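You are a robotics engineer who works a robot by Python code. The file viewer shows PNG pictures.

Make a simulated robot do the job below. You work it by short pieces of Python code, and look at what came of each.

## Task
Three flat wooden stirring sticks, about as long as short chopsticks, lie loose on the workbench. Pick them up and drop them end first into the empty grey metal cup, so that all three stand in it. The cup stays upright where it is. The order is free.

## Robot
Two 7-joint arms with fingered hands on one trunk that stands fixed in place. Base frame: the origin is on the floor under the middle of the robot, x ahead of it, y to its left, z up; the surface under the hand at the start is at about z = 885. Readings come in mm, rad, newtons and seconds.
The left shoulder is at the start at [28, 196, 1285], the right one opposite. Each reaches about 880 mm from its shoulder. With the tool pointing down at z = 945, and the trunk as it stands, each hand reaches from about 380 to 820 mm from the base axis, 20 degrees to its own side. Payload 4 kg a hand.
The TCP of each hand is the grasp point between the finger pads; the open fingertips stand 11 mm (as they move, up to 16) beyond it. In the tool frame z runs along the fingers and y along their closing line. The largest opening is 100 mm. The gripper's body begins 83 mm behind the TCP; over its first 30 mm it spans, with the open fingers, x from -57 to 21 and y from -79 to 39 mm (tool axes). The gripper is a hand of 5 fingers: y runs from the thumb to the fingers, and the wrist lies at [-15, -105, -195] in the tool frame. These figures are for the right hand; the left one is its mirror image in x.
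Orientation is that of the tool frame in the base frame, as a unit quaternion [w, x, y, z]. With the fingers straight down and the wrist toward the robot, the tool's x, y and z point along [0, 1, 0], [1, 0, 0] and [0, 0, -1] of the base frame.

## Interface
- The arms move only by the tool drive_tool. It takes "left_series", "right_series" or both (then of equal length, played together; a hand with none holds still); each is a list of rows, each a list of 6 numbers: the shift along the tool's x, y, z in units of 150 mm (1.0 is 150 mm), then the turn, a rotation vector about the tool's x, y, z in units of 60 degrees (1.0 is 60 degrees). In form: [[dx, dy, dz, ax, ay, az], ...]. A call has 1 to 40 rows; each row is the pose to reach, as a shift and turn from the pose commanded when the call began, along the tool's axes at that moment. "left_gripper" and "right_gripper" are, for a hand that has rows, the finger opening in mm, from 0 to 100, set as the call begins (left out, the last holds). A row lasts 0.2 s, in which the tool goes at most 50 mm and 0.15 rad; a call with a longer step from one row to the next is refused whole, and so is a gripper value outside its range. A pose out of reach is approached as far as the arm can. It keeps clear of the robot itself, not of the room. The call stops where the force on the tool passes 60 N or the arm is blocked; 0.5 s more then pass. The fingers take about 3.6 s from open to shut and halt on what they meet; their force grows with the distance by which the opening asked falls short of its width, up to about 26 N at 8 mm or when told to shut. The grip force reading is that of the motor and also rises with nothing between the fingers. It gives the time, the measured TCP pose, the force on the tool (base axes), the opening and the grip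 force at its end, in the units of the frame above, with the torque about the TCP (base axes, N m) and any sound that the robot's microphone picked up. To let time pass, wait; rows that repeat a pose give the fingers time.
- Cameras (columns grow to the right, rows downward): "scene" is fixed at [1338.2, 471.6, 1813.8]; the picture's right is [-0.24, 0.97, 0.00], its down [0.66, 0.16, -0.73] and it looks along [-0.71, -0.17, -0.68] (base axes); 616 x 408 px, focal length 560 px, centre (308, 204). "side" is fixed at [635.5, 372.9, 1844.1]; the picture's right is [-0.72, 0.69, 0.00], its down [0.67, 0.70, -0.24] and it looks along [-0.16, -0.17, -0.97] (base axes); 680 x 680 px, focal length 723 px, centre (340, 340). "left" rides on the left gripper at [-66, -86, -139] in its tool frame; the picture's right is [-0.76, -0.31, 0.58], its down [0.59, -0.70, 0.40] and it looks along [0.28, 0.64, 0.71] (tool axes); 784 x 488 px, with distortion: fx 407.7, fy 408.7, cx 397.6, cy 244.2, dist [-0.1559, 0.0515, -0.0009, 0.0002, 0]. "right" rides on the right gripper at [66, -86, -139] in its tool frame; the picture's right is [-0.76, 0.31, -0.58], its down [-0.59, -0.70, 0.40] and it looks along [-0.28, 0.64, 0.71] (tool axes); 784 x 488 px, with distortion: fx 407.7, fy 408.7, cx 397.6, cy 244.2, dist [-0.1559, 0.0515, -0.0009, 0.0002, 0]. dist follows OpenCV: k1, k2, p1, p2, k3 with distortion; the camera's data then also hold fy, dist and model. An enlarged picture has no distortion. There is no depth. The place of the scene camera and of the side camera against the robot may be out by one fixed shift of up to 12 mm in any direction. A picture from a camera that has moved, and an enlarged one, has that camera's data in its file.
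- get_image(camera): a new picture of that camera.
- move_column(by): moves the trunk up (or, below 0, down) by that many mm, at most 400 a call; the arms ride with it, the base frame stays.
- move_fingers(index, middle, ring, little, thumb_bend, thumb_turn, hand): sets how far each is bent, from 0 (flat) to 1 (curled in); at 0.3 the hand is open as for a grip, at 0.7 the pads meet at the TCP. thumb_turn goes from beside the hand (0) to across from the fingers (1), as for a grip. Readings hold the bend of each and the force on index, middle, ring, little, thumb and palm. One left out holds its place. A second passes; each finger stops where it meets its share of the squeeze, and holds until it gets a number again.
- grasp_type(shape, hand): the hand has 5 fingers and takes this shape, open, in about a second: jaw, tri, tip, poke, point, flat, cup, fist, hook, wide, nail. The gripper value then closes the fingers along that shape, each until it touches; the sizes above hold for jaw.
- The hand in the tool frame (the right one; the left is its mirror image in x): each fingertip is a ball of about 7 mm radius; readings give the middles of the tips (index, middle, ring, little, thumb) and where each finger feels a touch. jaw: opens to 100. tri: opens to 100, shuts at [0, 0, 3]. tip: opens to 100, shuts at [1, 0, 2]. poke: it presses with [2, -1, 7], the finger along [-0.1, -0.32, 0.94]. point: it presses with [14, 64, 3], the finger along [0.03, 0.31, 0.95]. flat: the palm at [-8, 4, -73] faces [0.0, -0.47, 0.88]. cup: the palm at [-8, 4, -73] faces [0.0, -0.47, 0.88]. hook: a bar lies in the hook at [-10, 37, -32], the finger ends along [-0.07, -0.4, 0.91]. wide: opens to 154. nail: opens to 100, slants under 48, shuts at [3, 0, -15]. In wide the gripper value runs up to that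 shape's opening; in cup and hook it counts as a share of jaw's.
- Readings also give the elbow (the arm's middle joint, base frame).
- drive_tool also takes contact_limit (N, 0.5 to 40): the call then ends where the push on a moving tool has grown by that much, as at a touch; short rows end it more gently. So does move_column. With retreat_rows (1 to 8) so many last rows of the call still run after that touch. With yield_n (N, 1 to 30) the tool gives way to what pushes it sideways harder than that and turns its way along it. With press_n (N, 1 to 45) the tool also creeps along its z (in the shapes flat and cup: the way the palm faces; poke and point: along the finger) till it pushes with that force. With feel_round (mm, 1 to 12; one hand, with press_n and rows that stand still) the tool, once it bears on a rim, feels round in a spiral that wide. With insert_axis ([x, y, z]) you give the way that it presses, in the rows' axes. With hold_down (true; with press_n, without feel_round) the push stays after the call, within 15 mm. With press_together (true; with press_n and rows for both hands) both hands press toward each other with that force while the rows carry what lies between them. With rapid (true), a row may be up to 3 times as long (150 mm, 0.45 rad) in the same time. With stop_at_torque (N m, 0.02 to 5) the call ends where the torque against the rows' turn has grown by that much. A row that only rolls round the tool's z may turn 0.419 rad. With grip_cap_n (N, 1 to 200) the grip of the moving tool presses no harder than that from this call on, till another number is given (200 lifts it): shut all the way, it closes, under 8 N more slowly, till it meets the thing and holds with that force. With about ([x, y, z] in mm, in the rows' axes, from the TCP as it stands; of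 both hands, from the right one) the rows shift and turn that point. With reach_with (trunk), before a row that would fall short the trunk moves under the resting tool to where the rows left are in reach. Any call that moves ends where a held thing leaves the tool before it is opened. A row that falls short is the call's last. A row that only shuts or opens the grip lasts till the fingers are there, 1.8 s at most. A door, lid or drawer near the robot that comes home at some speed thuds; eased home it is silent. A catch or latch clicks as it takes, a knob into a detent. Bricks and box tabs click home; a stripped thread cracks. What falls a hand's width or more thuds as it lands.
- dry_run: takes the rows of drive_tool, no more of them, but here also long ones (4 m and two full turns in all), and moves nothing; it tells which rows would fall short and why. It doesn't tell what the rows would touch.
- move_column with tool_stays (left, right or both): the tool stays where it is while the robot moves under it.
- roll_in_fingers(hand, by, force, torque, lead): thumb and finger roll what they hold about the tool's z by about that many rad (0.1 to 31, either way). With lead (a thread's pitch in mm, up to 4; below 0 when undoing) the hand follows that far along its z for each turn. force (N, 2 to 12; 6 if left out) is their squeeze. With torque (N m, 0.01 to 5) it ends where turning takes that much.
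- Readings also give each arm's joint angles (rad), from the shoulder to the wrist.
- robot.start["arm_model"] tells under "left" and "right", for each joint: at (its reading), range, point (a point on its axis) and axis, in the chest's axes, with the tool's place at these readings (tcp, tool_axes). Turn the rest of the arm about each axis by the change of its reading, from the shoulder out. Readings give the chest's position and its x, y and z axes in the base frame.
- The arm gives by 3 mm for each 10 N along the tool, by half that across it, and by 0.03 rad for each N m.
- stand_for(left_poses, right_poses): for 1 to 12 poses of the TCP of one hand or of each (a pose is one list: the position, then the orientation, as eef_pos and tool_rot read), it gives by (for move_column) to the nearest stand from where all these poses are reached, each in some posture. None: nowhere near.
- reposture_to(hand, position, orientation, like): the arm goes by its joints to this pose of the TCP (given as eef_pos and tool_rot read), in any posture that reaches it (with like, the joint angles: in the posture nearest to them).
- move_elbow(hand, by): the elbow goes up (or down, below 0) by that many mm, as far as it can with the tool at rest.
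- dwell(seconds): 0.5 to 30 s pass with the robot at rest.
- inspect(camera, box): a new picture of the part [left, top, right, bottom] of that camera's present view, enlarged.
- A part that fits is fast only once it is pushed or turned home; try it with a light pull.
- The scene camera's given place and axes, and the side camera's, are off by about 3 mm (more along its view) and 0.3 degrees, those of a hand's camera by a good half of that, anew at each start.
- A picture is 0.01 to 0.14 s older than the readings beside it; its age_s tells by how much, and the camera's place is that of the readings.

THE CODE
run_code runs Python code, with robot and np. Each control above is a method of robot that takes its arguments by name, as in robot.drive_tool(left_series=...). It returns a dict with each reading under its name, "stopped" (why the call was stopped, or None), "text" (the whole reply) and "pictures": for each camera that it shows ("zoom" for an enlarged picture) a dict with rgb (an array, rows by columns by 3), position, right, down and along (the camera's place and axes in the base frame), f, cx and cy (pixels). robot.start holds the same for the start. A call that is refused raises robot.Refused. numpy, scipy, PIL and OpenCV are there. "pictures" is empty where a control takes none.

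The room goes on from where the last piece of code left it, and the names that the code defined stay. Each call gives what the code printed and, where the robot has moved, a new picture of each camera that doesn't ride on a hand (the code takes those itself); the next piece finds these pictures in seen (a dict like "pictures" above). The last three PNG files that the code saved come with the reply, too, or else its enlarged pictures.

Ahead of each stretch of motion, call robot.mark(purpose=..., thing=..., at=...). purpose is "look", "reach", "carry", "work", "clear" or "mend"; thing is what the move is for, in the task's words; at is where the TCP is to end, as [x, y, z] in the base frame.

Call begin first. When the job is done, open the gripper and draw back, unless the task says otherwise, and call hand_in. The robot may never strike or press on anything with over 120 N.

Request:
begin()

```text
The code runs in /workdir/runs/start0.
time: 0.0
left_eef_pos: [433.6, 465.4, 1230.2]
left_tool_rot: [0.0, 0.707, 0.707, 0.0]
left_force: [0.0, -0.1, -0.6]
left_moment: [-0.01, 0.0, 0.02]
left_gripper_width: 99.8
left_grasp_force: 0.1
left_shape: jaw
left_bend: [0.3, 0.3, 0.3, 0.3, 0.3, 0.98]
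left_finger forces: [0.1, 0.0, 0.0, 0.0, 0.0, 0.0]
left_fingertips: [[-5.8, 55.4, 0.2], [10.4, 56.6, 4.0], [28.0, 58.1, 0.5], [42.6, 53.4, -21.1], [-0.1, -57.9, 3.0]]
left_joint angles: [0.424, 1.33, 0.239, 1.89, 1.344, -1.63, 0.253]
left_elbow: [82.7, 530.7, 1228.2]
right_eef_pos: [560.4, 67.0, 1179.1]
right_tool_rot: [0.0, 0.708, 0.707, 0.0]
right_force: [-0.4, 0.4, 0.8]
right_moment: [0.0, -0.02, -0.01]
right_gripper_width: 100.0
right_grasp_force: 0.1
right_shape: jaw
right_bend: [0.3, 0.3, 0.3, 0.3, 0.3, 0.98]
right_finger forces: [0.1, 0.0, 0.0, 0.0, 0.0, 0.0]
right_fingertips: [[6.0, 54.6, 0.2], [-10.4, 57.3, 3.8], [-27.6, 57.6, 0.6], [-43.1, 53.0, -21.4], [-0.3, -58.3, 2.5]]
right_joint angles: [1.62, 0.229, -1.344, 1.606, -2.173, 1.644, -1.859]
right_elbow: [368.1, -244.8, 1299.2]
trunk travel left (down, up): [-483.0, 264.0]
chest position: [8.4, 0.1, 1286.2]
chest axes: [[0.9997, -0.0003, -0.0259], [0.0003, 1.0, -0.0002], [0.0259, 0.0002, 0.9997]]
at 0 s; pictures: scene, side
```

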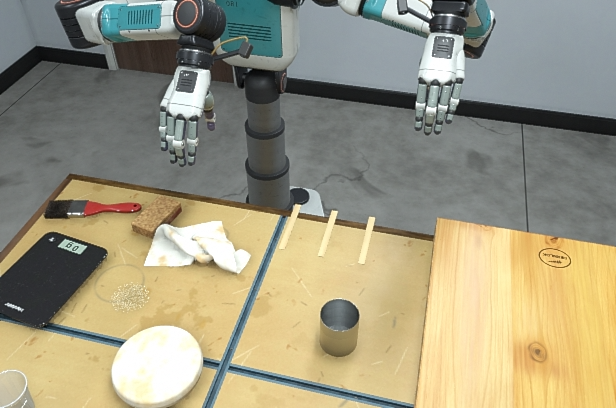

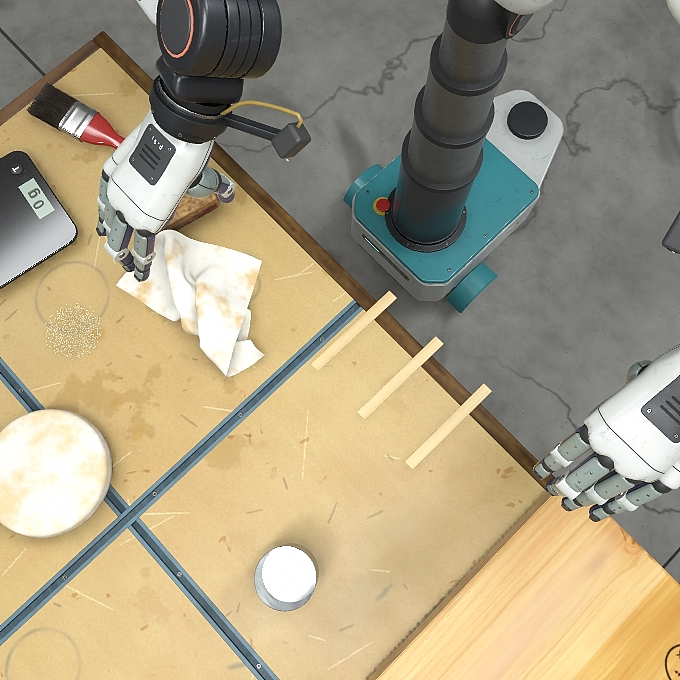

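```python
from PIL import Image
print(robot.start.keys())
for c,p in robot.start['pictures'].items():
    print(c,{k:v for k,v in p.items() if k!='rgb'})
print(robot.start['arm_model'])
z1=robot.inspect(camera='side',box=[300,270,510,480])
z2=robot.inspect(camera='scene',box=[265,185,395,280])
z3=robot.inspect(camera='scene',box=[290,280,390,370])
for z in (z1,z2,z3):
    p=z['pictures']['zoom']; print(p['rgb'].shape,{k:v for k,v in p.items() if k!='rgb'})
```

```text
dict_keys(['stopped', 'text', 'time', 'left_eef_pos', 'left_tool_rot', 'left_force', 'left_moment', 'left_gripper_width', 'left_grasp_force', 'left_shape', 'left_bend', 'left_finger forces', 'left_fingertips', 'left_joint angles', 'left_elbow', 'right_eef_pos', 'right_tool_rot', 'right_force', 'right_moment', 'right_gripper_width', 'right_grasp_force', 'right_shape', 'right_bend', 'right_finger forces', 'right_fingertips', 'right_joint angles', 'right_elbow', 'trunk travel left (down, up)', 'chest position', 'chest axes', 'pictures', 'arm_model'])
scene {'position': array([1338.2,  471.6, 1813.8]), 'right': array([-0.2361,  0.9717,  0.    ]), 'down': array([ 0.6611,  0.1606, -0.7329]), 'along': array([-0.7122, -0.173 , -0.6803]), 'f': 560.5, 'cx': 308.0, 'cy': 204.0, 'age_s': 0.129}
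right {'position': array([ 475.1,  131.4, 1318.1]), 'right': array([ 0.3052, -0.7574,  0.5772]), 'down': array([-0.7044, -0.5875, -0.3985]), 'along': array([ 0.6409, -0.2849, -0.7128]), 'f': 407.7, 'cx': 397.6, 'cy': 244.2, 'fy': 408.7, 'dist': array([-0.1559,  0.0515, -0.0009,  0.0002,  0.    ]), 'model': 'radial', 'age_s': 0.118}
left {'position': array([ 347.9,  399.1, 1369.5]), 'right': array([-0.3074, -0.7565, -0.5772]), 'down': array([-0.7027,  0.5896, -0.3982]), 'along': array([ 0.6415,  0.2831, -0.7128]), 'f': 407.7, 'cx': 397.6, 'cy': 244.2, 'fy': 408.7, 'dist': array([-0.1559,  0.0515, -0.0009,  0.0002,  0.    ]), 'model': 'radial', 'age_s': 0.105}
side {'position': array([ 635.5,  372.9, 1844.1]), 'right': array([-0.7219,  0.692 ,  0.    ]), 'down': array([ 0.6724,  0.7013, -0.2367]), 'along': array([-0.1638, -0.1709, -0.9716]), 'f': 723.3, 'cx': 340.0, 'cy': 340.0, 'age_s': 0.104}
{'left': {'at': [0.42464, 1.32977, 0.23876, 1.88967, 1.3446, -1.62961, 0.2536], 'range': [[-1.15192, 2.96706], [-0.40143, 2.56563], [-2.56563, 2.56563], [0.03491, 2.51327], [-2.86234, 2.86234], [-2.00713, 2.00713], [-3.00197, 3.00197]], 'point': [[19.5, 125.0, 0.3], [19.5, 196.0, 0.3], [29.6, 296.0, -22.0], [77.3, 531.0, -55.7], [160.7, 534.1, 9.5], [315.7, 480.1, 148.9], [349.9, 480.1, 105.8]], 'axis': [[0.0, -1.0, -0.0002], [0.911, -0.0001, 0.4124], [-0.0984, -0.9711, 0.2172], [0.6045, -0.2317, -0.7621], [-0.7198, 0.2509, -0.6472], [-0.197, -0.9679, -0.1561], [-0.6221, 0.0003, 0.7829]], 'slides': [False, False, False, False, False, False, False], 'tcp': [425.9, 465.0, -43.3], 'tool_axes': [[0.0006, 1.0, 0.0001], [0.9997, -0.0006, 0.0257], [0.0257, 0.0, -0.9997]]}, 'right': {'at': [1.62019, 0.22934, -1.34443, 1.605, -2.17311, 1.64375, -1.85895], 'range': [[-1.15192, 2.96706], [-0.40143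, 2.56563], [-2.56563, 2.56563], [0.03491, 2.51327], [-2.86234, 2.86234], [-2.00713, 2.00713], [-3.00197, 3.00197]], 'point': [[19.5, -125.4, 0.3], [19.5, -196.4, 0.3], [119.6, -219.8, 5.2], [359.7, -245.6, 24.0], [407.4, -154.6, 49.4], [445.5, 51.4, 99.8], [479.7, 51.4, 56.7]], 'axis': [[0.0, -1.0, -0.0002], [0.0498, 0.0002, -0.9988], [0.9726, -0.2274, 0.0485], [-0.0995, -0.2188, 0.9707], [0.1768, 0.9561, 0.2336], [-0.7505, 0.2845, -0.5965], [0.6222, -0.0001, -0.7828]], 'slides': [False, False, False, False, False, False, False], 'tcp': [555.7, 66.4, -92.4], 'tool_axes': [[0.0003, 1.0, 0.0001], [0.9997, -0.0003, 0.0258], [0.0258, 0.0001, -0.9997]]}}
(680, 680, 3) {'position': array([ 635.5,  372.9, 1844.1]), 'right': array([-0.7219,  0.692 ,  0.    ]), 'down': array([ 0.6724,  0.7013, -0.2367]), 'along': array([-0.1638, -0.1709, -0.9716]), 'f': 2342.2, 'cx': 129.5, 'cy': 226.7, 'age_s': 0.104}
(408, 616, 3) {'position': array([1338.2,  471.6, 1813.8]), 'right': array([-0.2361,  0.9717,  0.    ]), 'down': array([ 0.6611,  0.1606, -0.7329]), 'along': array([-0.7122, -0.173 , -0.6803]), 'f': 2407.1, 'cx': 213.5, 'cy': 81.6, 'age_s': 0.129}
(408, 616, 3) {'position': array([1338.2,  471.6, 1813.8]), 'right': array([-0.2361,  0.9717,  0.    ]), 'down': array([ 0.6611,  0.1606, -0.7329]), 'along': array([-0.7122, -0.173 , -0.6803]), 'f': 2540.9, 'cx': 162.9, 'cy': -344.5, 'age_s': 0.129}
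at 0 s; pictures: 002_zoom.png, 003_zoom.png, 004_zoom.png
```

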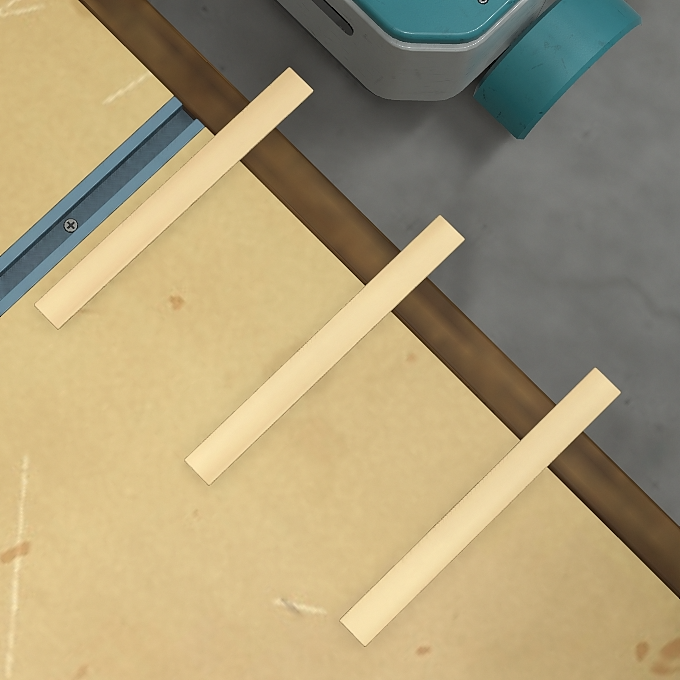

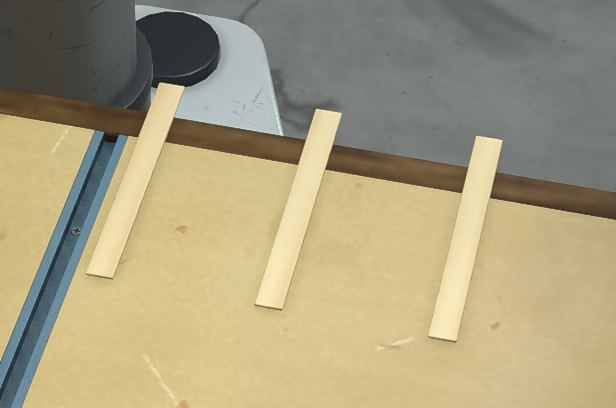

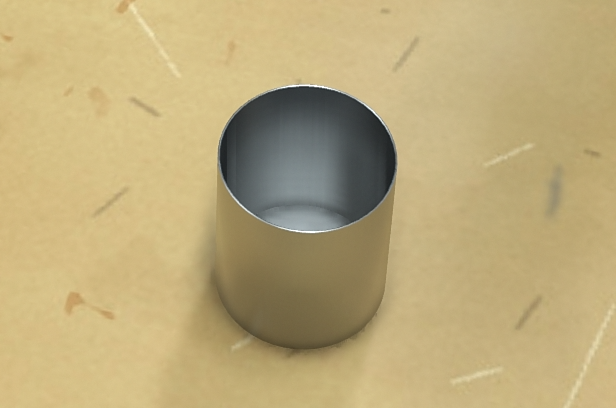

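```python
def ray(p,u,v):
    if 'dist' in p:
        import cv2
        K=np.array([[p['f'],0,p['cx']],[0,p['fy'],p['cy']],[0,0,1]])
        x,y=cv2.undistortPoints(np.array([[[u,v]]],float),K,np.array(p['dist']))[0,0]
    else:
        x,y=(u-p['cx'])/p['f'],(v-p['cy'])/p['f']
    d=p['along']+x*p['right']+y*p['down']; return np.array(p['position']),d/np.linalg.norm(d)
def onz(p,u,v,z):
    o,d=ray(p,u,v); return o+d*(z-o[2])/d[2]
def tri(*obs):
    A=np.zeros((3,3));b=np.zeros(3);R=[]
    for p,u,v in obs:
        o,d=ray(p,u,v);M=np.eye(3)-np.outer(d,d);A+=M;b+=M@o;R.append((o,M))
    X=np.linalg.solve(A,b); return X,[round(float(np.linalg.norm(M@(X-o))),1) for o,M in R]
def proj(p,X):
    d=np.array(X,float)-p['position'];x=d@p['right']/(d@p['along']);y=d@p['down']/(d@p['along'])
    if 'dist' in p:
        k1,k2,p1,p2,k3=p['dist'];r=x*x+y*y;s=1+k1*r+k2*r*r+k3*r**3
        x,y=x*s+2*p1*x*y+p2*(r+2*x*x),y*s+p1*(r+2*y*y)+2*p2*x*y
        return np.array([p['cx']+p['f']*x,p['cy']+p['fy']*y])
    return np.array([p['cx']+p['f']*x,p['cy']+p['f']*y])
np.set_printoptions(precision=3,suppress=True)
P1=z1['pictures']['zoom'];P2=z2['pictures']['zoom'];P3=z3['pictures']['zoom']
S1=[[(290,67),(314,91),(58,329),(35,305)],[(441,215),(465,239),(209,485),(185,460)],[(596,367),(621,392),(365,646),(340,621)]]
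S2=[[(160,83),(185,86),(112,277),(87,273)],[(315,109),(342,113),(282,307),(255,304)],[(476,136),(503,140),(456,339),(429,336)]]
for a,b in zip(S1,S2):
    for u,v in zip(a,b):
        print(tri((P1,*u),(P2,*v)),onz(P1,*u,887),onz(P2,*v,887))
    print()
print('edge',onz(P1,148,0,885),onz(P1,680,528,885),onz(P1,80,0,885),onz(P1,680,598,885))
z4=robot.inspect(camera='side',box=[235,525,345,635]);P4=z4['pictures']['zoom']
for c in ('left','right'):
    Image.fromarray(robot.start['pictures'][c]['rgb']).save(c+'.png')
Image.fromarray(P4['rgb']).save('cup.png')
```

```text
(array([375.494, 203.87 , 886.325]), [2.7, 2.7]) [375.94  201.308 887.   ] [376.217 206.786 887.   ]
(array([376.01 , 218.7  , 887.673]), [2.6, 2.6]) [376.091 216.008 887.   ] [375.292 221.135 887.   ]
(array([525.692, 217.712, 886.996]), [2.1, 2.1]) [525.949 215.589 887.   ] [525.673 219.87  887.   ]
(array([525.521, 203.842, 886.423]), [2.4, 2.4]) [525.872 201.538 887.   ] [526.032 206.457 887.   ]

(array([375.326, 293.84 , 885.752]), [2.3, 2.3]) [375.944 291.659 887.   ] [376.425 296.374 887.   ]
(array([375.533, 308.7  , 886.241]), [2.9, 2.9]) [376.092 305.908 887.   ] [376.041 311.685 887.   ]
(array([525.743, 308.059, 887.447]), [2.4, 2.4]) [525.995 305.68  887.   ] [525.145 310.342 887.   ]
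(array([525.48 , 293.759, 885.731]), [2.4, 2.4]) [525.929 291.491 887.   ] [526.412 296.393 887.   ]

(array([375.035, 384.349, 884.993]), [2.8, 2.8]) [375.972 381.575 887.   ] [376.631 387.275 887.   ]
(array([375.268, 399.072, 885.49 ]), [3.1, 3.1]) [376.124 395.955 887.   ] [376.251 402.247 887.   ]
(array([525.618, 398.293, 886.688]), [2.5, 2.5]) [525.995 395.766 887.   ] [525.474 400.827 887.   ]
(array([525.679, 384.394, 885.346]), [2.7, 2.7]) [526.222 381.75  887.   ] [526.725 387.167 887.   ]

edge [398.343 137.027 885.   ] [399.111 451.347 885.   ] [419.531 116.716 885.   ] [419.868 470.717 885.   ]
at 0 s; pictures: left.png, right.png, cup.png
```

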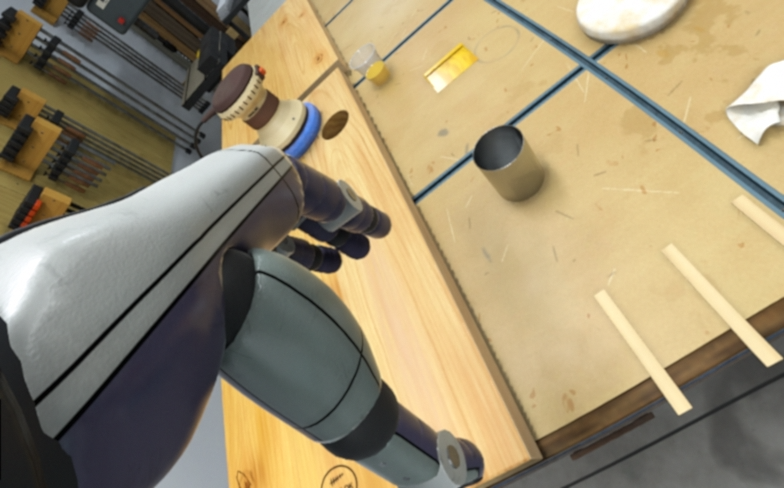

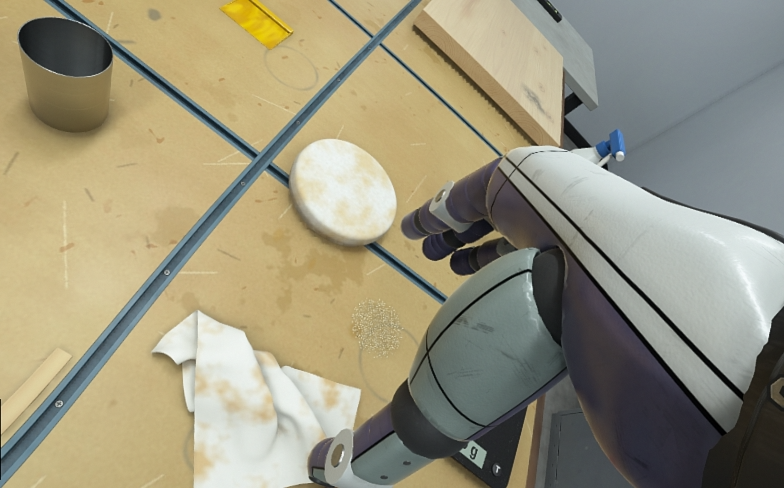

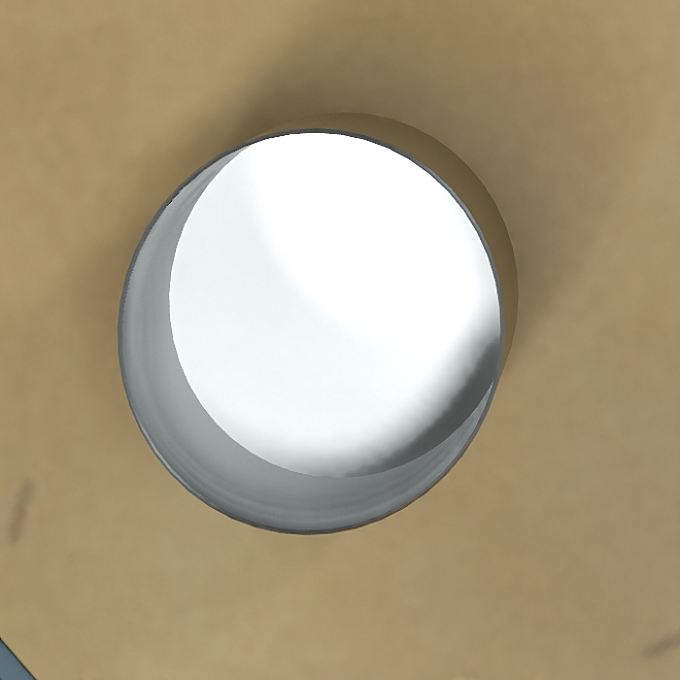

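```python
from scipy.optimize import least_squares
rimS=[(310,129),(119,335),(310,534),(502,335),(170,201),(180,484),(450,470)]
rimC=[(307,85),(218,158),(397,162),(310,232)]
def res(q):
    r=[]
    for P,pts in ((P4,rimS),(P3,rimC)):
        for u in pts:
            X=onz(P,*u,q[2]); r.append(np.hypot(X[0]-q[0],X[1]-q[1])-q[3])
    return r
s=least_squares(res,[700,350,980,37]);print(s.x,s.fun)
zl=robot.inspect(camera='left',box=[560,180,784,430]);PL=zl['pictures']['zoom']
zl2=robot.inspect(camera='left',box=[440,110,580,220]);PL2=zl2['pictures']['zoom']
zr=robot.inspect(camera='right',box=[0,0,200,150]);PR=zr['pictures']['zoom']
for p in (PL,PL2,PR): print({k:v for k,v in p.items() if k!='rgb'})
```

```text
[729.001 380.849 969.148  35.915] [ 1.068  0.929 -0.912 -1.376  0.875  0.233 -1.311 -0.093 -2.486  2.751
  0.321]
{'position': array([ 347.9,  399.1, 1369.5]), 'right': array([-0.307, -0.756, -0.577]), 'down': array([-0.703,  0.59 , -0.398]), 'along': array([ 0.641,  0.283, -0.713]), 'f': 705.3, 'cx': 3.3, 'cy': 123.7, 'age_s': 0.105}
{'position': array([ 347.9,  399.1, 1369.5]), 'right': array([-0.307, -0.756, -0.577]), 'down': array([-0.703,  0.59 , -0.398]), 'along': array([ 0.641,  0.283, -0.713]), 'f': 1717.0, 'cx': -100.0, 'cy': 590.3, 'age_s': 0.105}
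{'position': array([ 475.1,  131.4, 1318.1]), 'right': array([ 0.305, -0.757,  0.577]), 'down': array([-0.704, -0.588, -0.399]), 'along': array([ 0.641, -0.285, -0.713]), 'f': 1126.7, 'cx': 1247.1, 'cy': 759.5, 'age_s': 0.118}
at 0 s; pictures: 006_zoom.png, 007_zoom.png, 008_zoom.png
```

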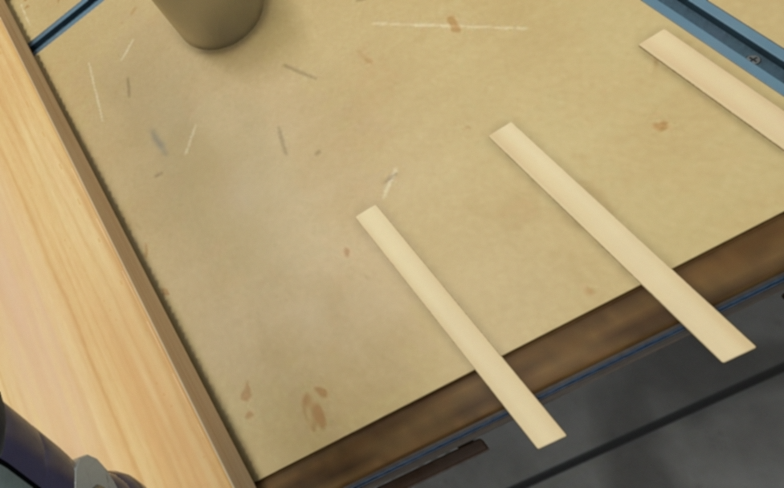

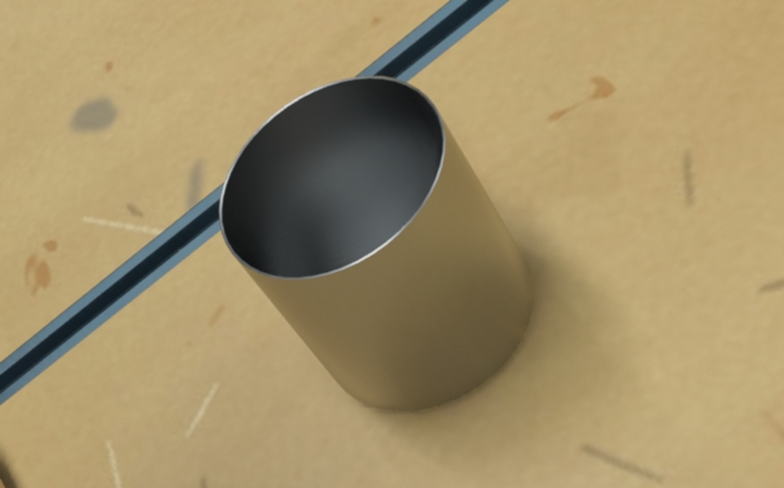

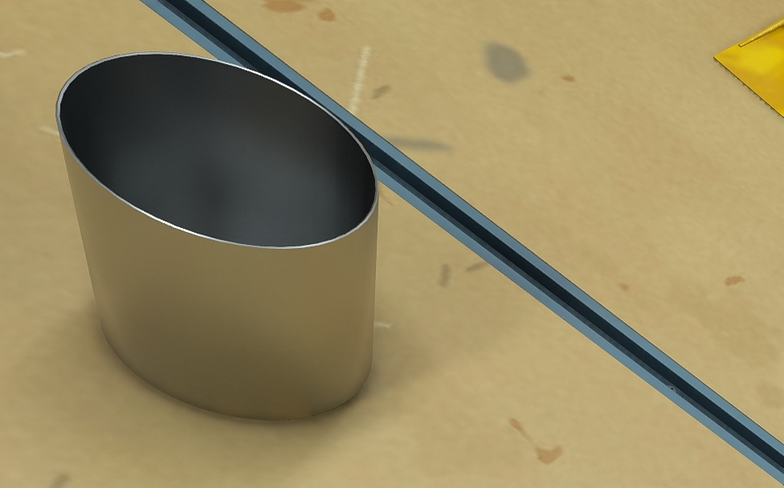

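```python
rimL=[(220,210),(300,279),(445,140),(372,76),(283,108),(375,252),(245,263),(430,99)]
rimR=[(57,110),(155,52),(378,185),(282,247),(160,220),(290,87),(85,170),(350,232)]
def mk(obs):
    def res(q):
        r=[]
        for P,pts in obs:
            for u in pts:
                X=onz(P,*u,q[2]); r.append(np.hypot(X[0]-q[0],X[1]-q[1])-q[3])
        return r
    return res
s=least_squares(mk(((PL2,rimL),(PR,rimR))),[700,350,980,37]);print(s.x,s.fun)
s=least_squares(mk(((PL2,rimL),(PR,rimR),(P4,rimS),(P3,rimC))),[700,350,980,37]);print(s.x,s.fun)
SL=[[None,None,(640,44),(663,29)],[(756,347),(724,363),(490,136),(511,122)],[(566,435),(537,448),(356,216),(376,205)]]
for i in range(3):
    for j in range(4):
        if SL[i][j]: print(i,j,onz(PL,*SL[i][j],887),tri((PL,*SL[i][j]),(P1,*S1[i][j]),(P2,*S2[i][j])))
pr=robot.start['pictures']['right']
print(onz(pr,58,347,887),onz(pr,72,356,887))
print(tri((pr,58,347),(PL,640,44)),tri((pr,72,356),(PL,663,29)))
print('spot',tri((PR,506,62),(PL2,93,115)))
# board on the left
ps=robot.start['pictures']['side'];pc=robot.start['pictures']['scene'];pl=robot.start['pictures']['left']
print(onz(pl,543,457,885),onz(pl,420,205,885),tri((pc,437,218),(pl,528,463)))
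```

```text
[727.673 373.799 974.692  35.653] [ 1.234 -0.386 -1.043  0.583  1.438 -1.145 -0.113 -0.428  0.26  -1.007
 -0.546  0.482  0.968 -1.411  1.003  0.111]
[730.152 377.283 971.396  35.982] [-1.493 -3.486  1.904  3.889  2.524 -2.138 -3.903  3.24  -0.512 -2.108
  0.326  1.529  1.404 -1.781  0.825  1.281 -0.707 -2.651  0.633  1.96
 -2.936 -0.954  2.159 -1.01  -6.155  6.275  1.886]
0 2 [527.856 209.793 887.   ] (array([526.458, 215.991, 890.052]), [4.7, 0.2, 4.6])
0 3 [528.282 196.456 887.   ] (array([526.657, 202.468, 890.102]), [4.3, 0.6, 4.7])
1 0 [378.068 287.145 887.   ] (array([377.458, 292.167, 889.573]), [4.3, 0.8, 4.6])
1 1 [377.759 301.817 887.   ] (array([377.271, 306.834, 889.438]), [4.4, 0.9, 5.2])
1 2 [527.911 300.425 887.   ] (array([526.511, 305.905, 889.765]), [4.8, 0.2, 4.9])
1 3 [528.481 286.588 887.   ] (array([526.905, 291.892, 889.292]), [4.7, 0.7, 4.9])
2 0 [378.694 377.564 887.   ] (array([377.566, 382.189, 888.543]), [4.7, 1.3, 5.2])
2 1 [378.96  392.495 887.   ] (array([377.756, 396.927, 888.832]), [4.5, 1.5, 5.4])
2 2 [529.175 390.836 887.   ] (array([527.232, 395.86 , 889.626]), [5.1, 0.9, 5.2])
2 3 [528.461 377.013 887.   ] (array([527.156, 382.017, 888.183]), [5.0, 0.8, 5.2])
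[525.756 211.465 887.   ] [525.217 197.791 887.   ]
(array([525.886, 211.043, 890.696]), [0.6, 0.6]) (array([525.794, 197.682, 890.799]), [1.1, 1.1])
spot (array([919.669, 423.739, 891.23 ]), [1.6, 1.6])
[404.613 534.859 885.   ] [822.644 525.883 885.   ] (array([399.463, 538.268, 938.574]), [1.9, 1.9])
at 0 s; pictures: none, as the robot has not moved
```

```python
from scipy.spatial.transform import Rotation as Rot
zz=robot.inspect(camera='left',box=[500,330,784,488])
zz2=robot.inspect(camera='scene',box=[350,245,380,270])
zz3=robot.inspect(camera='scene',box=[140,0,520,200])
def q2R(q): return Rot.from_quat([q[1],q[2],q[3],q[0]]).as_matrix()
def R2q(R):
    q=Rot.from_matrix(R).as_quat(); return [float(q[3]),float(q[0]),float(q[1]),float(q[2])]
Rdown=np.array([[0,1,0],[1,0,0],[0,0,-1.]]).T
def Rp(pitch,yaw=0):
    # pitch: degrees that tool z lies under the horizontal (90 = straight down)
    return Rot.from_euler('z',yaw,degrees=True).as_matrix()@Rot.from_euler('y',-(90-pitch),degrees=True).as_matrix()@Rdown
print(Rp(0))
for pitch in (0,15,30):
  for yaw in (-30,0,30):
    ps_=[[386,y,887]+R2q(Rp(pitch,yaw)) for y in (204,294,384)]+[[728,374,1040]+R2q(Rp(90,0))]
    r=robot.stand_for(left_poses=ps_); print(pitch,yaw,r['text'])
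```

```text
[[ 0.  0.  1.]
 [ 1.  0.  0.]
 [ 0.  1. -0.]]
0 -30 by: -100.0
0 0 by: -100.0
0 30 by: -100.0
15 -30 by: -100.0
15 0 by: -100.0
15 30 by: -100.0
30 -30 by: -100.0
30 0 by: -100.0
30 30 by: -100.0
at 0 s; pictures: scene, side, 009_zoom.png, 010_zoom.png, 011_zoom.png
```

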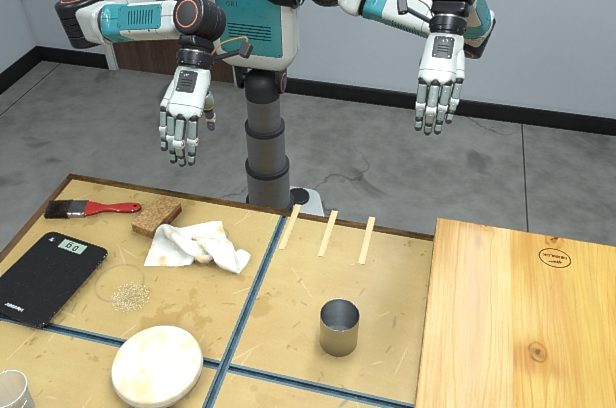

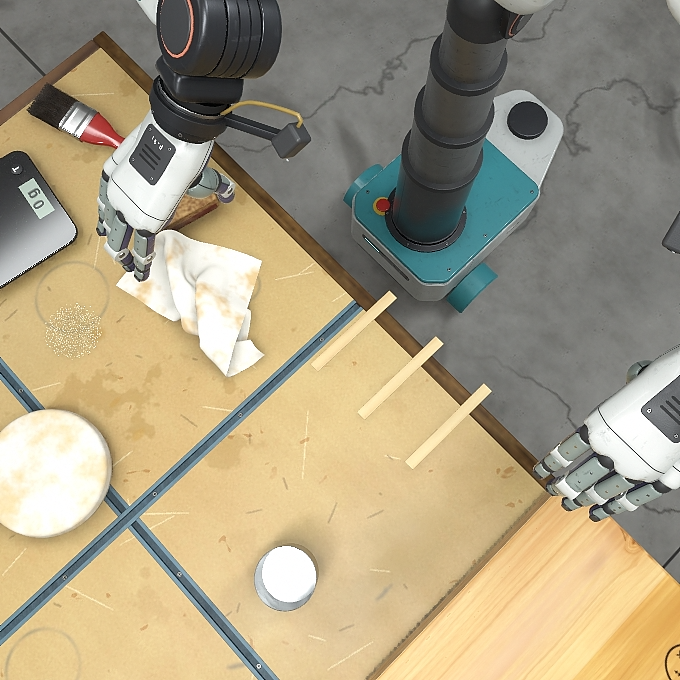

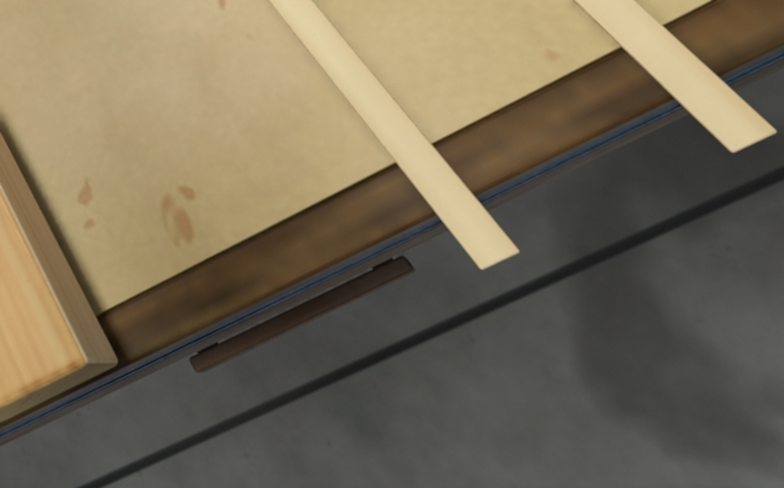

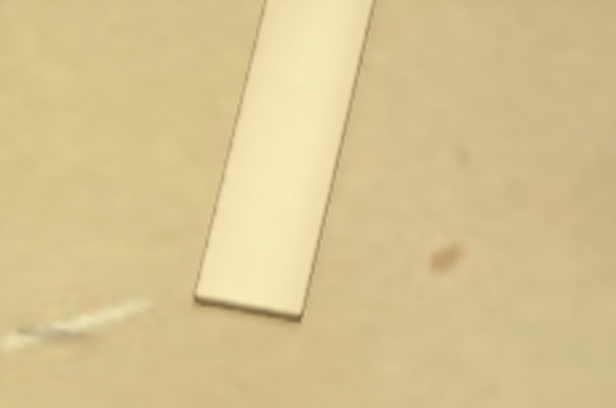

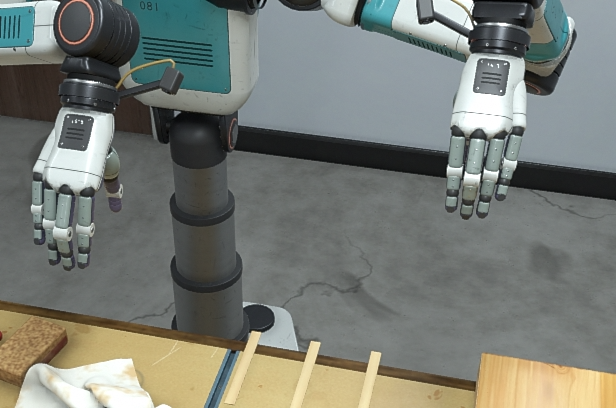

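```python
AM=robot.start['arm_model']
def fk(q,hand='left',cp=None,ca=None):
    m=AM[hand]
    cp=np.array(robot.start['chest position']) if cp is None else np.array(cp)
    ca=np.array(robot.start['chest axes']).T if ca is None else np.array(ca).T
    R=np.eye(3);t=np.zeros(3);pts=[]
    for i in range(7):
        a=np.array(m['axis'][i]);a/=np.linalg.norm(a);p=np.array(m['point'][i])
        pts.append(cp+ca@(R@p+t))
        Ri=Rot.from_rotvec(a*(q[i]-m['at'][i])).as_matrix()
        t=R@(p-Ri@p)+t;R=R@Ri
    return cp+ca@(R@np.array(m['tcp'])+t),ca@R@np.array(m['tool_axes']).T,np.array(pts)
q0=np.array(robot.start['left_joint angles'])
print(fk(q0))
lo,hi=np.array(AM['left']['range']).T
def ik(p,R,qi,dz=0,w=2.0,hand='left'):
    cp=np.array(robot.start['chest position'])+[0,0,dz]
    def f(q):
        a,b,_=fk(q,hand,cp=cp)
        return np.r_[a-p,300*Rot.from_matrix(b@R.T).as_rotvec(),w*(q-qi)]
    s=least_squares(f,np.clip(qi,lo+.03,hi-.03),bounds=(lo+.02,hi-.02))
    return s.x,np.linalg.norm(s.fun[:6]),fk(s.x,hand,cp=cp)[2]
def rows_to(p0,R0,poses):
    return [list(map(float,np.r_[R0.T@(np.array(p)-p0)/150,Rot.from_matrix(R0.T@R).as_rotvec()/(np.pi/3)])) for p,R in poses]
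def lerp(p0,R0,p1,R1,n):
    rv=Rot.from_matrix(R0.T@R1).as_rotvec()
    return [(np.array(p0)+(np.array(p1)-p0)*t,R0@Rot.from_rotvec(rv*t).as_matrix()) for t in np.arange(1,n+1)/n]
p0=np.array(robot.start['left_eef_pos']);R0=q2R(robot.start['left_tool_rot'])
for dz in (0,-100,-200):
  for y in (204,384):
    q=q0.copy()
    for p,R in lerp(p0,R0,[350,y,887],Rp(0),8)+[(np.array([387,y,887]),Rp(0))]:
        q,e,pts=ik(p,R,q,dz)
    print(dz,y,q,round(e,1),pts[3],pts[5])
    for p,R in lerp(np.array([387,y,887]),Rp(0),[728,374,1140],Rp(90),8):
        q,e,pts=ik(p,R,q,dz)
    print('  cup',q,round(e,1),pts[3],pts[5])
for y in (204,294,384):
    path=lerp(p0,R0,[340,y,887],Rp(0),12)+[(np.array([387,y,887]),Rp(0))]+lerp(np.array([387,y,887]),Rp(0),[728,374,1140],Rp(90),12)+[(np.array([728,374,1050]),Rp(90))]
    print(y,robot.dry_run(left_series=rows_to(p0,R0,path))['text'])
```

```text
(array([ 433.068,  465.109, 1231.652]), array([[ 0.001,  1.   , -0.001],
       [ 1.   , -0.001,  0.001],
       [ 0.001, -0.001, -1.   ]]), array([[  27.939,  125.094, 1285.97 ],
       [  27.961,  196.094, 1285.956],
       [  37.487,  296.092, 1263.396],
       [  84.322,  531.085, 1228.449],
       [ 169.408,  534.139, 1291.442],
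       [ 327.994,  480.05 , 1426.723],
       [ 361.043,  480.082, 1382.732]]))
0 204 [-0.345  0.226 -0.205  1.47   0.325  1.169 -0.191] 0.0 [-65.806 267.005 962.094] [192.021 219.062 781.767]
  cup [ 1.253  0.369 -0.064  0.843  0.345 -1.447 -0.198] 0.0 [ 340.336  317.89  1206.575] [ 622.725  389.05  1334.965]
0 384 [ 0.073 -0.182  1.124  1.269  2.227 -1.482 -2.22 ] 0.0 [ 57.325 161.072 944.454] [192.058 399.096 781.72 ]
  cup [ 1.297  0.152  0.449  0.843 -0.145 -1.471 -0.437] 0.0 [ 358.303  261.    1212.617] [ 622.728  389.063 1334.966]
-100 204 [-0.466  0.303 -0.181  1.888  0.45   0.906 -0.332] 0.0 [-100.881  293.443  881.604] [192.022 219.068 781.766]
  cup [ 1.501  0.341 -0.055  0.678  0.27  -1.529 -0.23 ] 0.1 [ 353.399  309.259 1185.28 ] [ 622.701  389.044 1334.953]
-100 384 [ 0.094 -0.313  1.17   1.703  2.103 -1.329 -1.931] 0.0 [ 62.658 117.05  852.398] [192.051 399.1   781.728]
  cup [ 1.524  0.2    0.365  0.678 -0.148 -1.538 -0.384] 0.1 [ 363.349  274.946 1190.028] [ 622.705  389.052 1334.954]
-200 204 [-0.526  0.234 -0.059  2.228  0.441  0.589 -0.344] 0.0 [-121.46   273.909  785.413] [192.021 219.069 781.765]
  cup [ 1.898  0.304 -0.134  0.189  0.23  -1.411 -0.276] 8.3 [ 332.815  294.989 1212.463] [ 613.815  386.097 1330.907]
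-200 384 [ 0.077 -0.328  1.103  2.029  2.005 -1.131 -1.674] 0.0 [ 58.905 111.419 753.413] [192.045 399.101 781.735]
  cup [ 1.899  0.277  0.172  0.189 -0.072 -1.413 -0.306] 8.3 [ 332.87   294.738 1212.533] [ 613.816  386.1   1330.908]
204 every row is in reach
left fingertips at the last pose, as now bent (base frame): [[782.0, 368.0, 1051.0], [784.0, 385.0, 1047.0], [785.0, 402.0, 1051.0], [780.0, 417.0, 1072.0], [669.0, 374.0, 1048.0]]
294 every row is in reach
left fingertips at the last pose, as now bent (base frame): [[782.0, 368.0, 1051.0], [784.0, 385.0, 1047.0], [785.0, 402.0, 1051.0], [780.0, 417.0, 1072.0], [669.0, 374.0, 1048.0]]
384 every row is in reach
left fingertips at the last pose, as now bent (base frame): [[782.0, 368.0, 1051.0], [784.0, 385.0, 1047.0], [785.0, 402.0, 1051.0], [780.0, 417.0, 1072.0], [669.0, 374.0, 1048.0]]
at 0 s; pictures: scene, side
```

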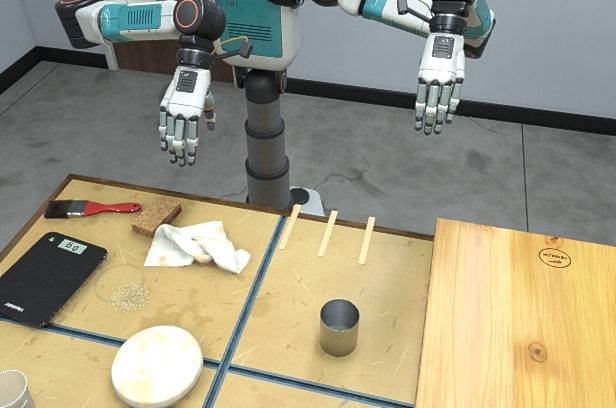

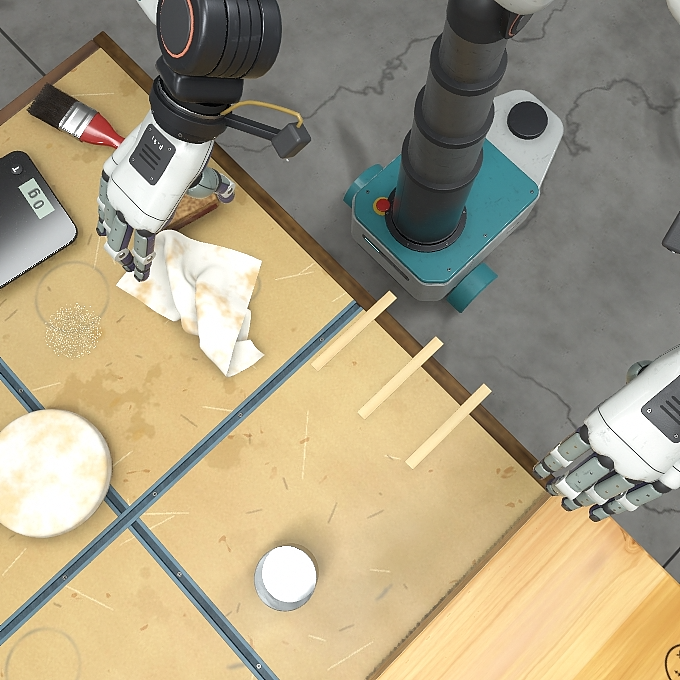

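```python
cmd={'p':p0.copy(),'R':R0.copy()}
def show(r):
    print('t',r['time'],'stopped',r['stopped'])
    for k in ('eef_pos','tool_rot','force','gripper_width','grasp_force','bend','finger forces','fingertips','joint angles','elbow'):
        print(' ',k,r['left_'+k])
    print('  tips base',tips(r)[[0,4]].round(1).tolist(),'chest',r['chest position'])
def tips(r):
    return np.array(r['left_eef_pos'])+np.array(r['left_fingertips'])@q2R(r['left_tool_rot']).T
def go(poses,**kw):
    rows=rows_to(cmd['p'],cmd['R'],poses)
    r=robot.drive_tool(left_series=rows,**kw)
    if r['stopped']:
        cmd['p']=np.array(r['left_eef_pos']);cmd['R']=q2R(r['left_tool_rot'])
    else:
        cmd['p']=np.array(poses[-1][0],float);cmd['R']=poses[-1][1]
    return r
def timed(fn,vmax=42,wmax=0.13,ramp=3):
    # fn(s)->(p,R), s in 0..1; resampled with eased start and end
    ss=np.linspace(0,1,401);P=[fn(s) for s in ss]
    c=np.r_[0,np.cumsum([max(np.linalg.norm(b[0]-a[0])/vmax,np.linalg.norm(Rot.from_matrix(a[1].T@b[1]).as_rotvec())/wmax,1e-9) for a,b in zip(P,P[1:])])]
    n=1
    while True:
        v=np.array([min(1,(i+.7)/ramp,(n-i-.3)/ramp) for i in range(n)])
        if v.sum()>=c[-1]:break
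        n+=1
    return [fn(float(np.interp(u,c,ss))) for u in np.cumsum(v)/v.sum()*c[-1]]
def line(p1,R1,**kw):
    a,A=cmd['p'].copy(),cmd['R'].copy();rv=Rot.from_matrix(A.T@R1).as_rotvec()
    return timed(lambda s:(a+(np.array(p1)-a)*s,A@Rot.from_rotvec(rv*s).as_matrix()),**kw)
path=line([352,385,889],Rp(0))
print(len(path),robot.dry_run(left_series=rows_to(cmd['p'],cmd['R'],path))['text'])
robot.mark(purpose='reach',thing='first wooden stirring stick',at=[386,385,889])
r=robot.grasp_type(shape='tip',hand='left');show(r)
r=go(path,left_gripper=30);show(r)
g=robot.get_image(camera='left')['pictures']['left'];Image.fromarray(g['rgb']).save('l.png')
```

```text
15 every row is in reach
left fingertips at the last pose, as now bent (base frame): [[351.0, 379.0, 945.0], [355.0, 396.0, 947.0], [351.0, 413.0, 948.0], [330.0, 428.0, 943.0], [354.0, 385.0, 832.0]]
t 0.9 stopped None
  eef_pos [433.4, 465.5, 1230.2]
  tool_rot [0.0, 0.707, 0.707, 0.0]
  force [-0.3, -0.5, -0.1]
  gripper_width 99.8
  grasp_force 0.1
  bend [0.3, 0.9, 0.9, 0.92, 0.29, 0.98]
  finger forces [0.1, 0.0, 0.0, 0.0, 0.0, 0.1]
  fingertips [[-0.5, 55.2, -0.4], [9.1, -11.3, -29.7], [23.7, -15.3, -35.1], [35.1, -13.9, -43.0], [-0.1, -57.9, 3.0]]
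  joint angles [0.424, 1.33, 0.239, 1.89, 1.344, -1.63, 0.253]
  elbow [82.7, 530.7, 1228.2]
  tips base [[488.6, 465.0, 1230.6], [375.5, 465.4, 1227.2]] chest [8.3, 0.1, 1286.2]
t 4.2 stopped None
  eef_pos [352.8, 383.2, 890.2]
  tool_rot [0.502, 0.498, 0.499, 0.501]
  force [-0.6, -0.6, -0.7]
  gripper_width 26.8
  grasp_force 0.1
  bend [0.56, 0.91, 0.94, 0.96, 0.58, 1.0]
  finger forces [0.0, 0.1, 0.0, 0.0, 0.0, 0.0]
  fingertips [[0.1, 22.3, 3.5], [8.7, -12.1, -32.1], [21.8, -17.2, -41.3], [33.9, -15.7, -49.1], [-0.3, -23.2, 2.9]]
  joint angles [-0.239, -0.019, 0.689, 1.34, 2.716, -1.3, -2.449]
  elbow [-39.8, 207.1, 948.1]
  tips base [[356.2, 383.3, 912.5], [355.8, 382.9, 867.0]] chest [8.4, 0.1, 1286.1]
at 4 s; pictures: scene, side, l.png
```

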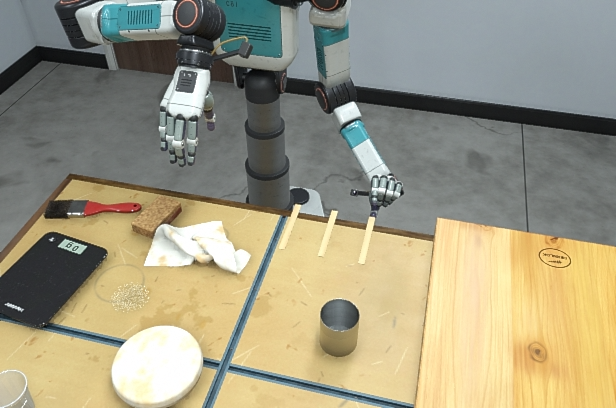

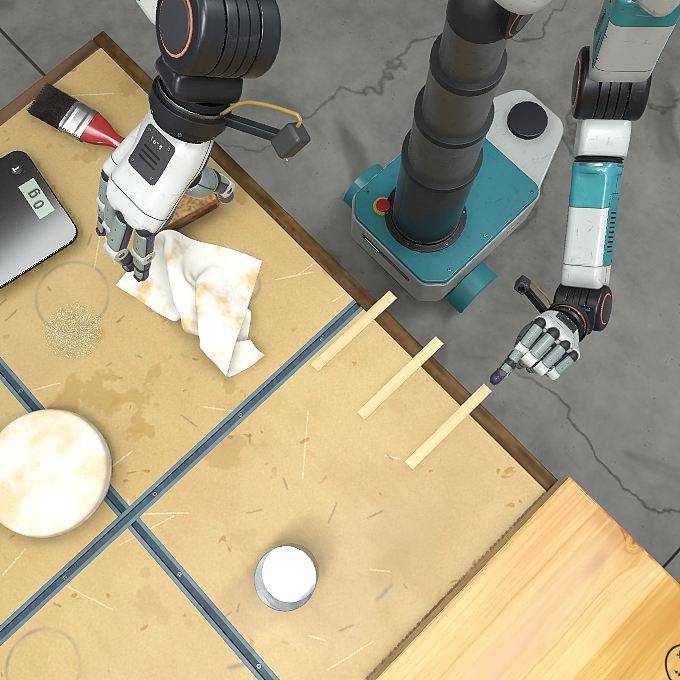

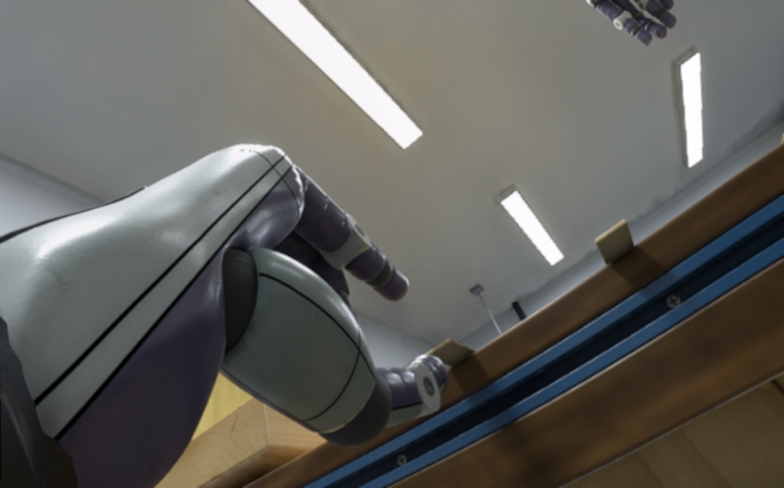

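```python
from PIL import ImageDraw
def zoom(cam,box,name,marks=()):
    p=robot.inspect(camera=cam,box=[int(b) for b in box])['pictures']['zoom']
    im=Image.fromarray(p['rgb']);d=ImageDraw.Draw(im)
    for X,rad in marks:
        u=proj(p,X);k=max(2,rad*p['f']/((np.array(X)-p['position'])@p['along']))
        d.ellipse([u[0]-k,u[1]-k,u[0]+k,u[1]+k],outline=(255,0,0))
    im.save(name);return p
T=tips(r)
mk_=[(T[0],7),(T[4],7)]+[([377,y+s,889],0) for y in (294,384) for s in(-7,7)]
A=zoom('left',[360,200,660,420],'a.png',mk_)
B=zoom('side',[440,330,550,440],'b.png',mk_)
C=zoom('scene',[330,180,430,250],'c.png',mk_)
for p in (A,B,C): print([proj(p,X).round(1).tolist() for X,_ in mk_])
```

```text
[[140.9, 182.4], [213.3, 361.4], [612.2, 35.0], [548.0, 77.5], [246.8, 276.8], [198.7, 308.7]]
[[365.9, 250.3], [321.5, 287.8], [-40.9, 25.6], [4.6, 70.1], [255.5, 316.0], [302.4, 362.1]]
[[247.7, 132.9], [238.5, 212.5], [3.8, 170.7], [37.1, 176.2], [219.9, 206.6], [254.0, 212.2]]
at 4 s; pictures: a.png, b.png, c.png
```

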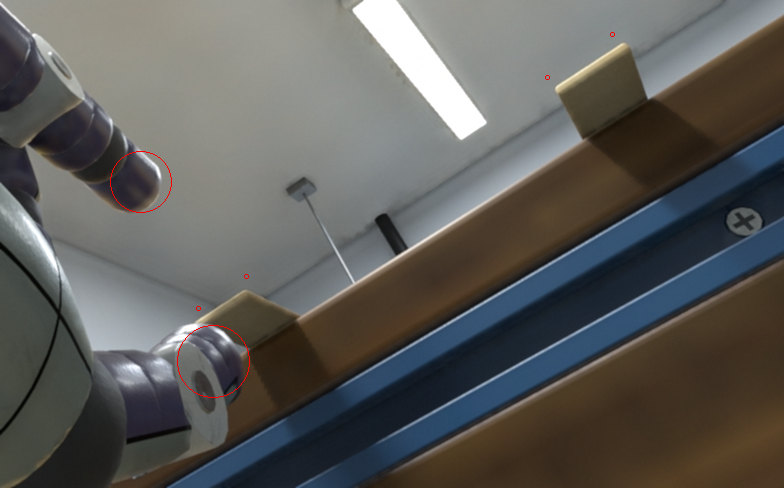

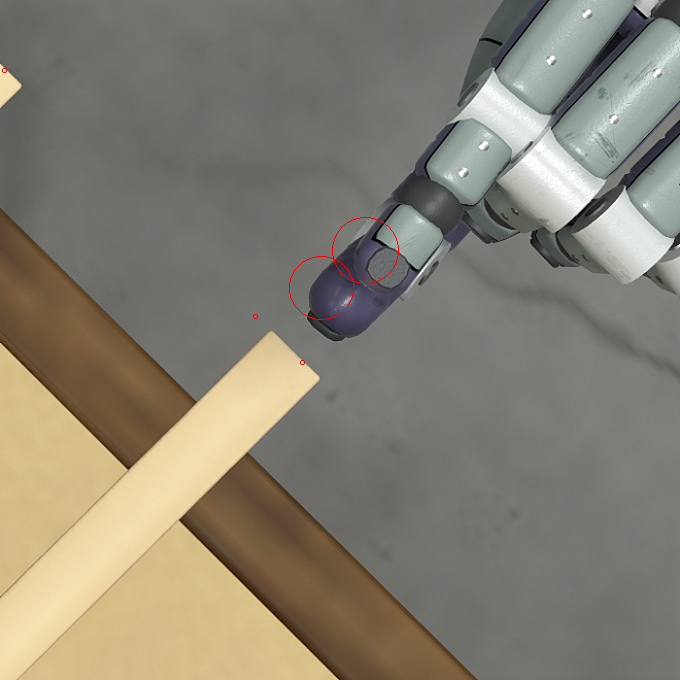

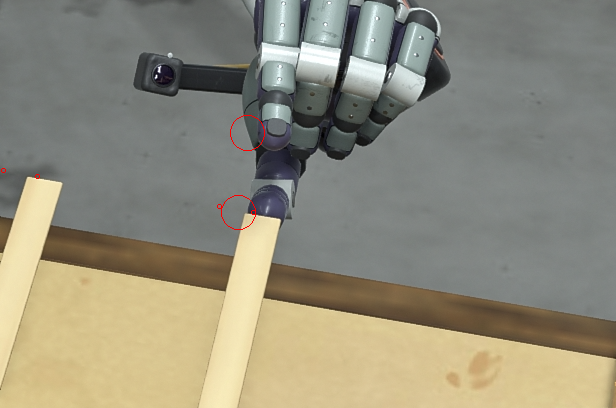

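```python
r=go(line([384.3,384.5,885.6],Rp(0),vmax=14,ramp=2),contact_limit=6);show(r)
T=tips(r);mid=(T[0]+T[4])/2;print('mid',mid)
if not r['stopped'] and abs(mid[1]-383.4)<2 and abs(mid[2]-886)<2.5 and 386<mid[0]<390:
    r=go([(cmd['p'],cmd['R'])],left_gripper=0,grip_cap_n=12);show(r)
A=zoom('left',[340,250,540,420],'a.png')
B=zoom('side',[390,340,540,490],'b.png')
C=zoom('scene',[310,180,440,275],'c.png')
```

```text
t 6.1 stopped None
  eef_pos [384.3, 385.5, 885.7]
  tool_rot [0.501, 0.5, 0.499, 0.5]
  force [0.1, 0.2, -1.0]
  gripper_width 26.8
  grasp_force 0.0
  bend [0.56, 0.91, 0.94, 0.96, 0.58, 1.0]
  finger forces [0.0, 0.1, 0.1, 0.1, 0.1, 0.0]
  fingertips [[0.1, 22.3, 3.5], [8.7, -12.1, -32.1], [21.8, -17.2, -41.3], [33.9, -15.7, -49.1], [-0.3, -23.2, 2.9]]
  joint angles [-0.141, -0.023, 0.724, 1.271, 2.635, -1.304, -2.433]
  elbow [-9.2, 208.9, 942.2]
  tips base [[387.8, 385.6, 908.0], [387.2, 385.2, 862.5]] chest [8.3, 0.1, 1285.8]
mid [387.501 385.394 885.256]
t 10.6 stopped None
  eef_pos [384.3, 385.3, 885.8]
  tool_rot [0.502, 0.499, 0.499, 0.5]
  force [-0.2, -0.7, -1.0]
  gripper_width 0.2
  grasp_force 8.1
  bend [0.71, 0.91, 0.94, 0.96, 0.7, 1.0]
  finger forces [0.5, 0.0, 0.1, 0.1, 0.4, 0.0]
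  fingertips [[-2.4, 6.1, 1.4], [8.6, -11.9, -32.8], [21.8, -17.2, -41.3], [33.9, -15.7, -49.1], [0.1, -10.2, 3.1]]
  joint angles [-0.141, -0.023, 0.724, 1.271, 2.635, -1.304, -2.433]
  elbow [-9.2, 208.9, 942.2]
  tips base [[385.7, 382.9, 891.9], [387.4, 385.4, 875.6]] chest [8.4, 0.0, 1285.8]
at 11 s; pictures: scene, side, a.png, b.png, c.png
```

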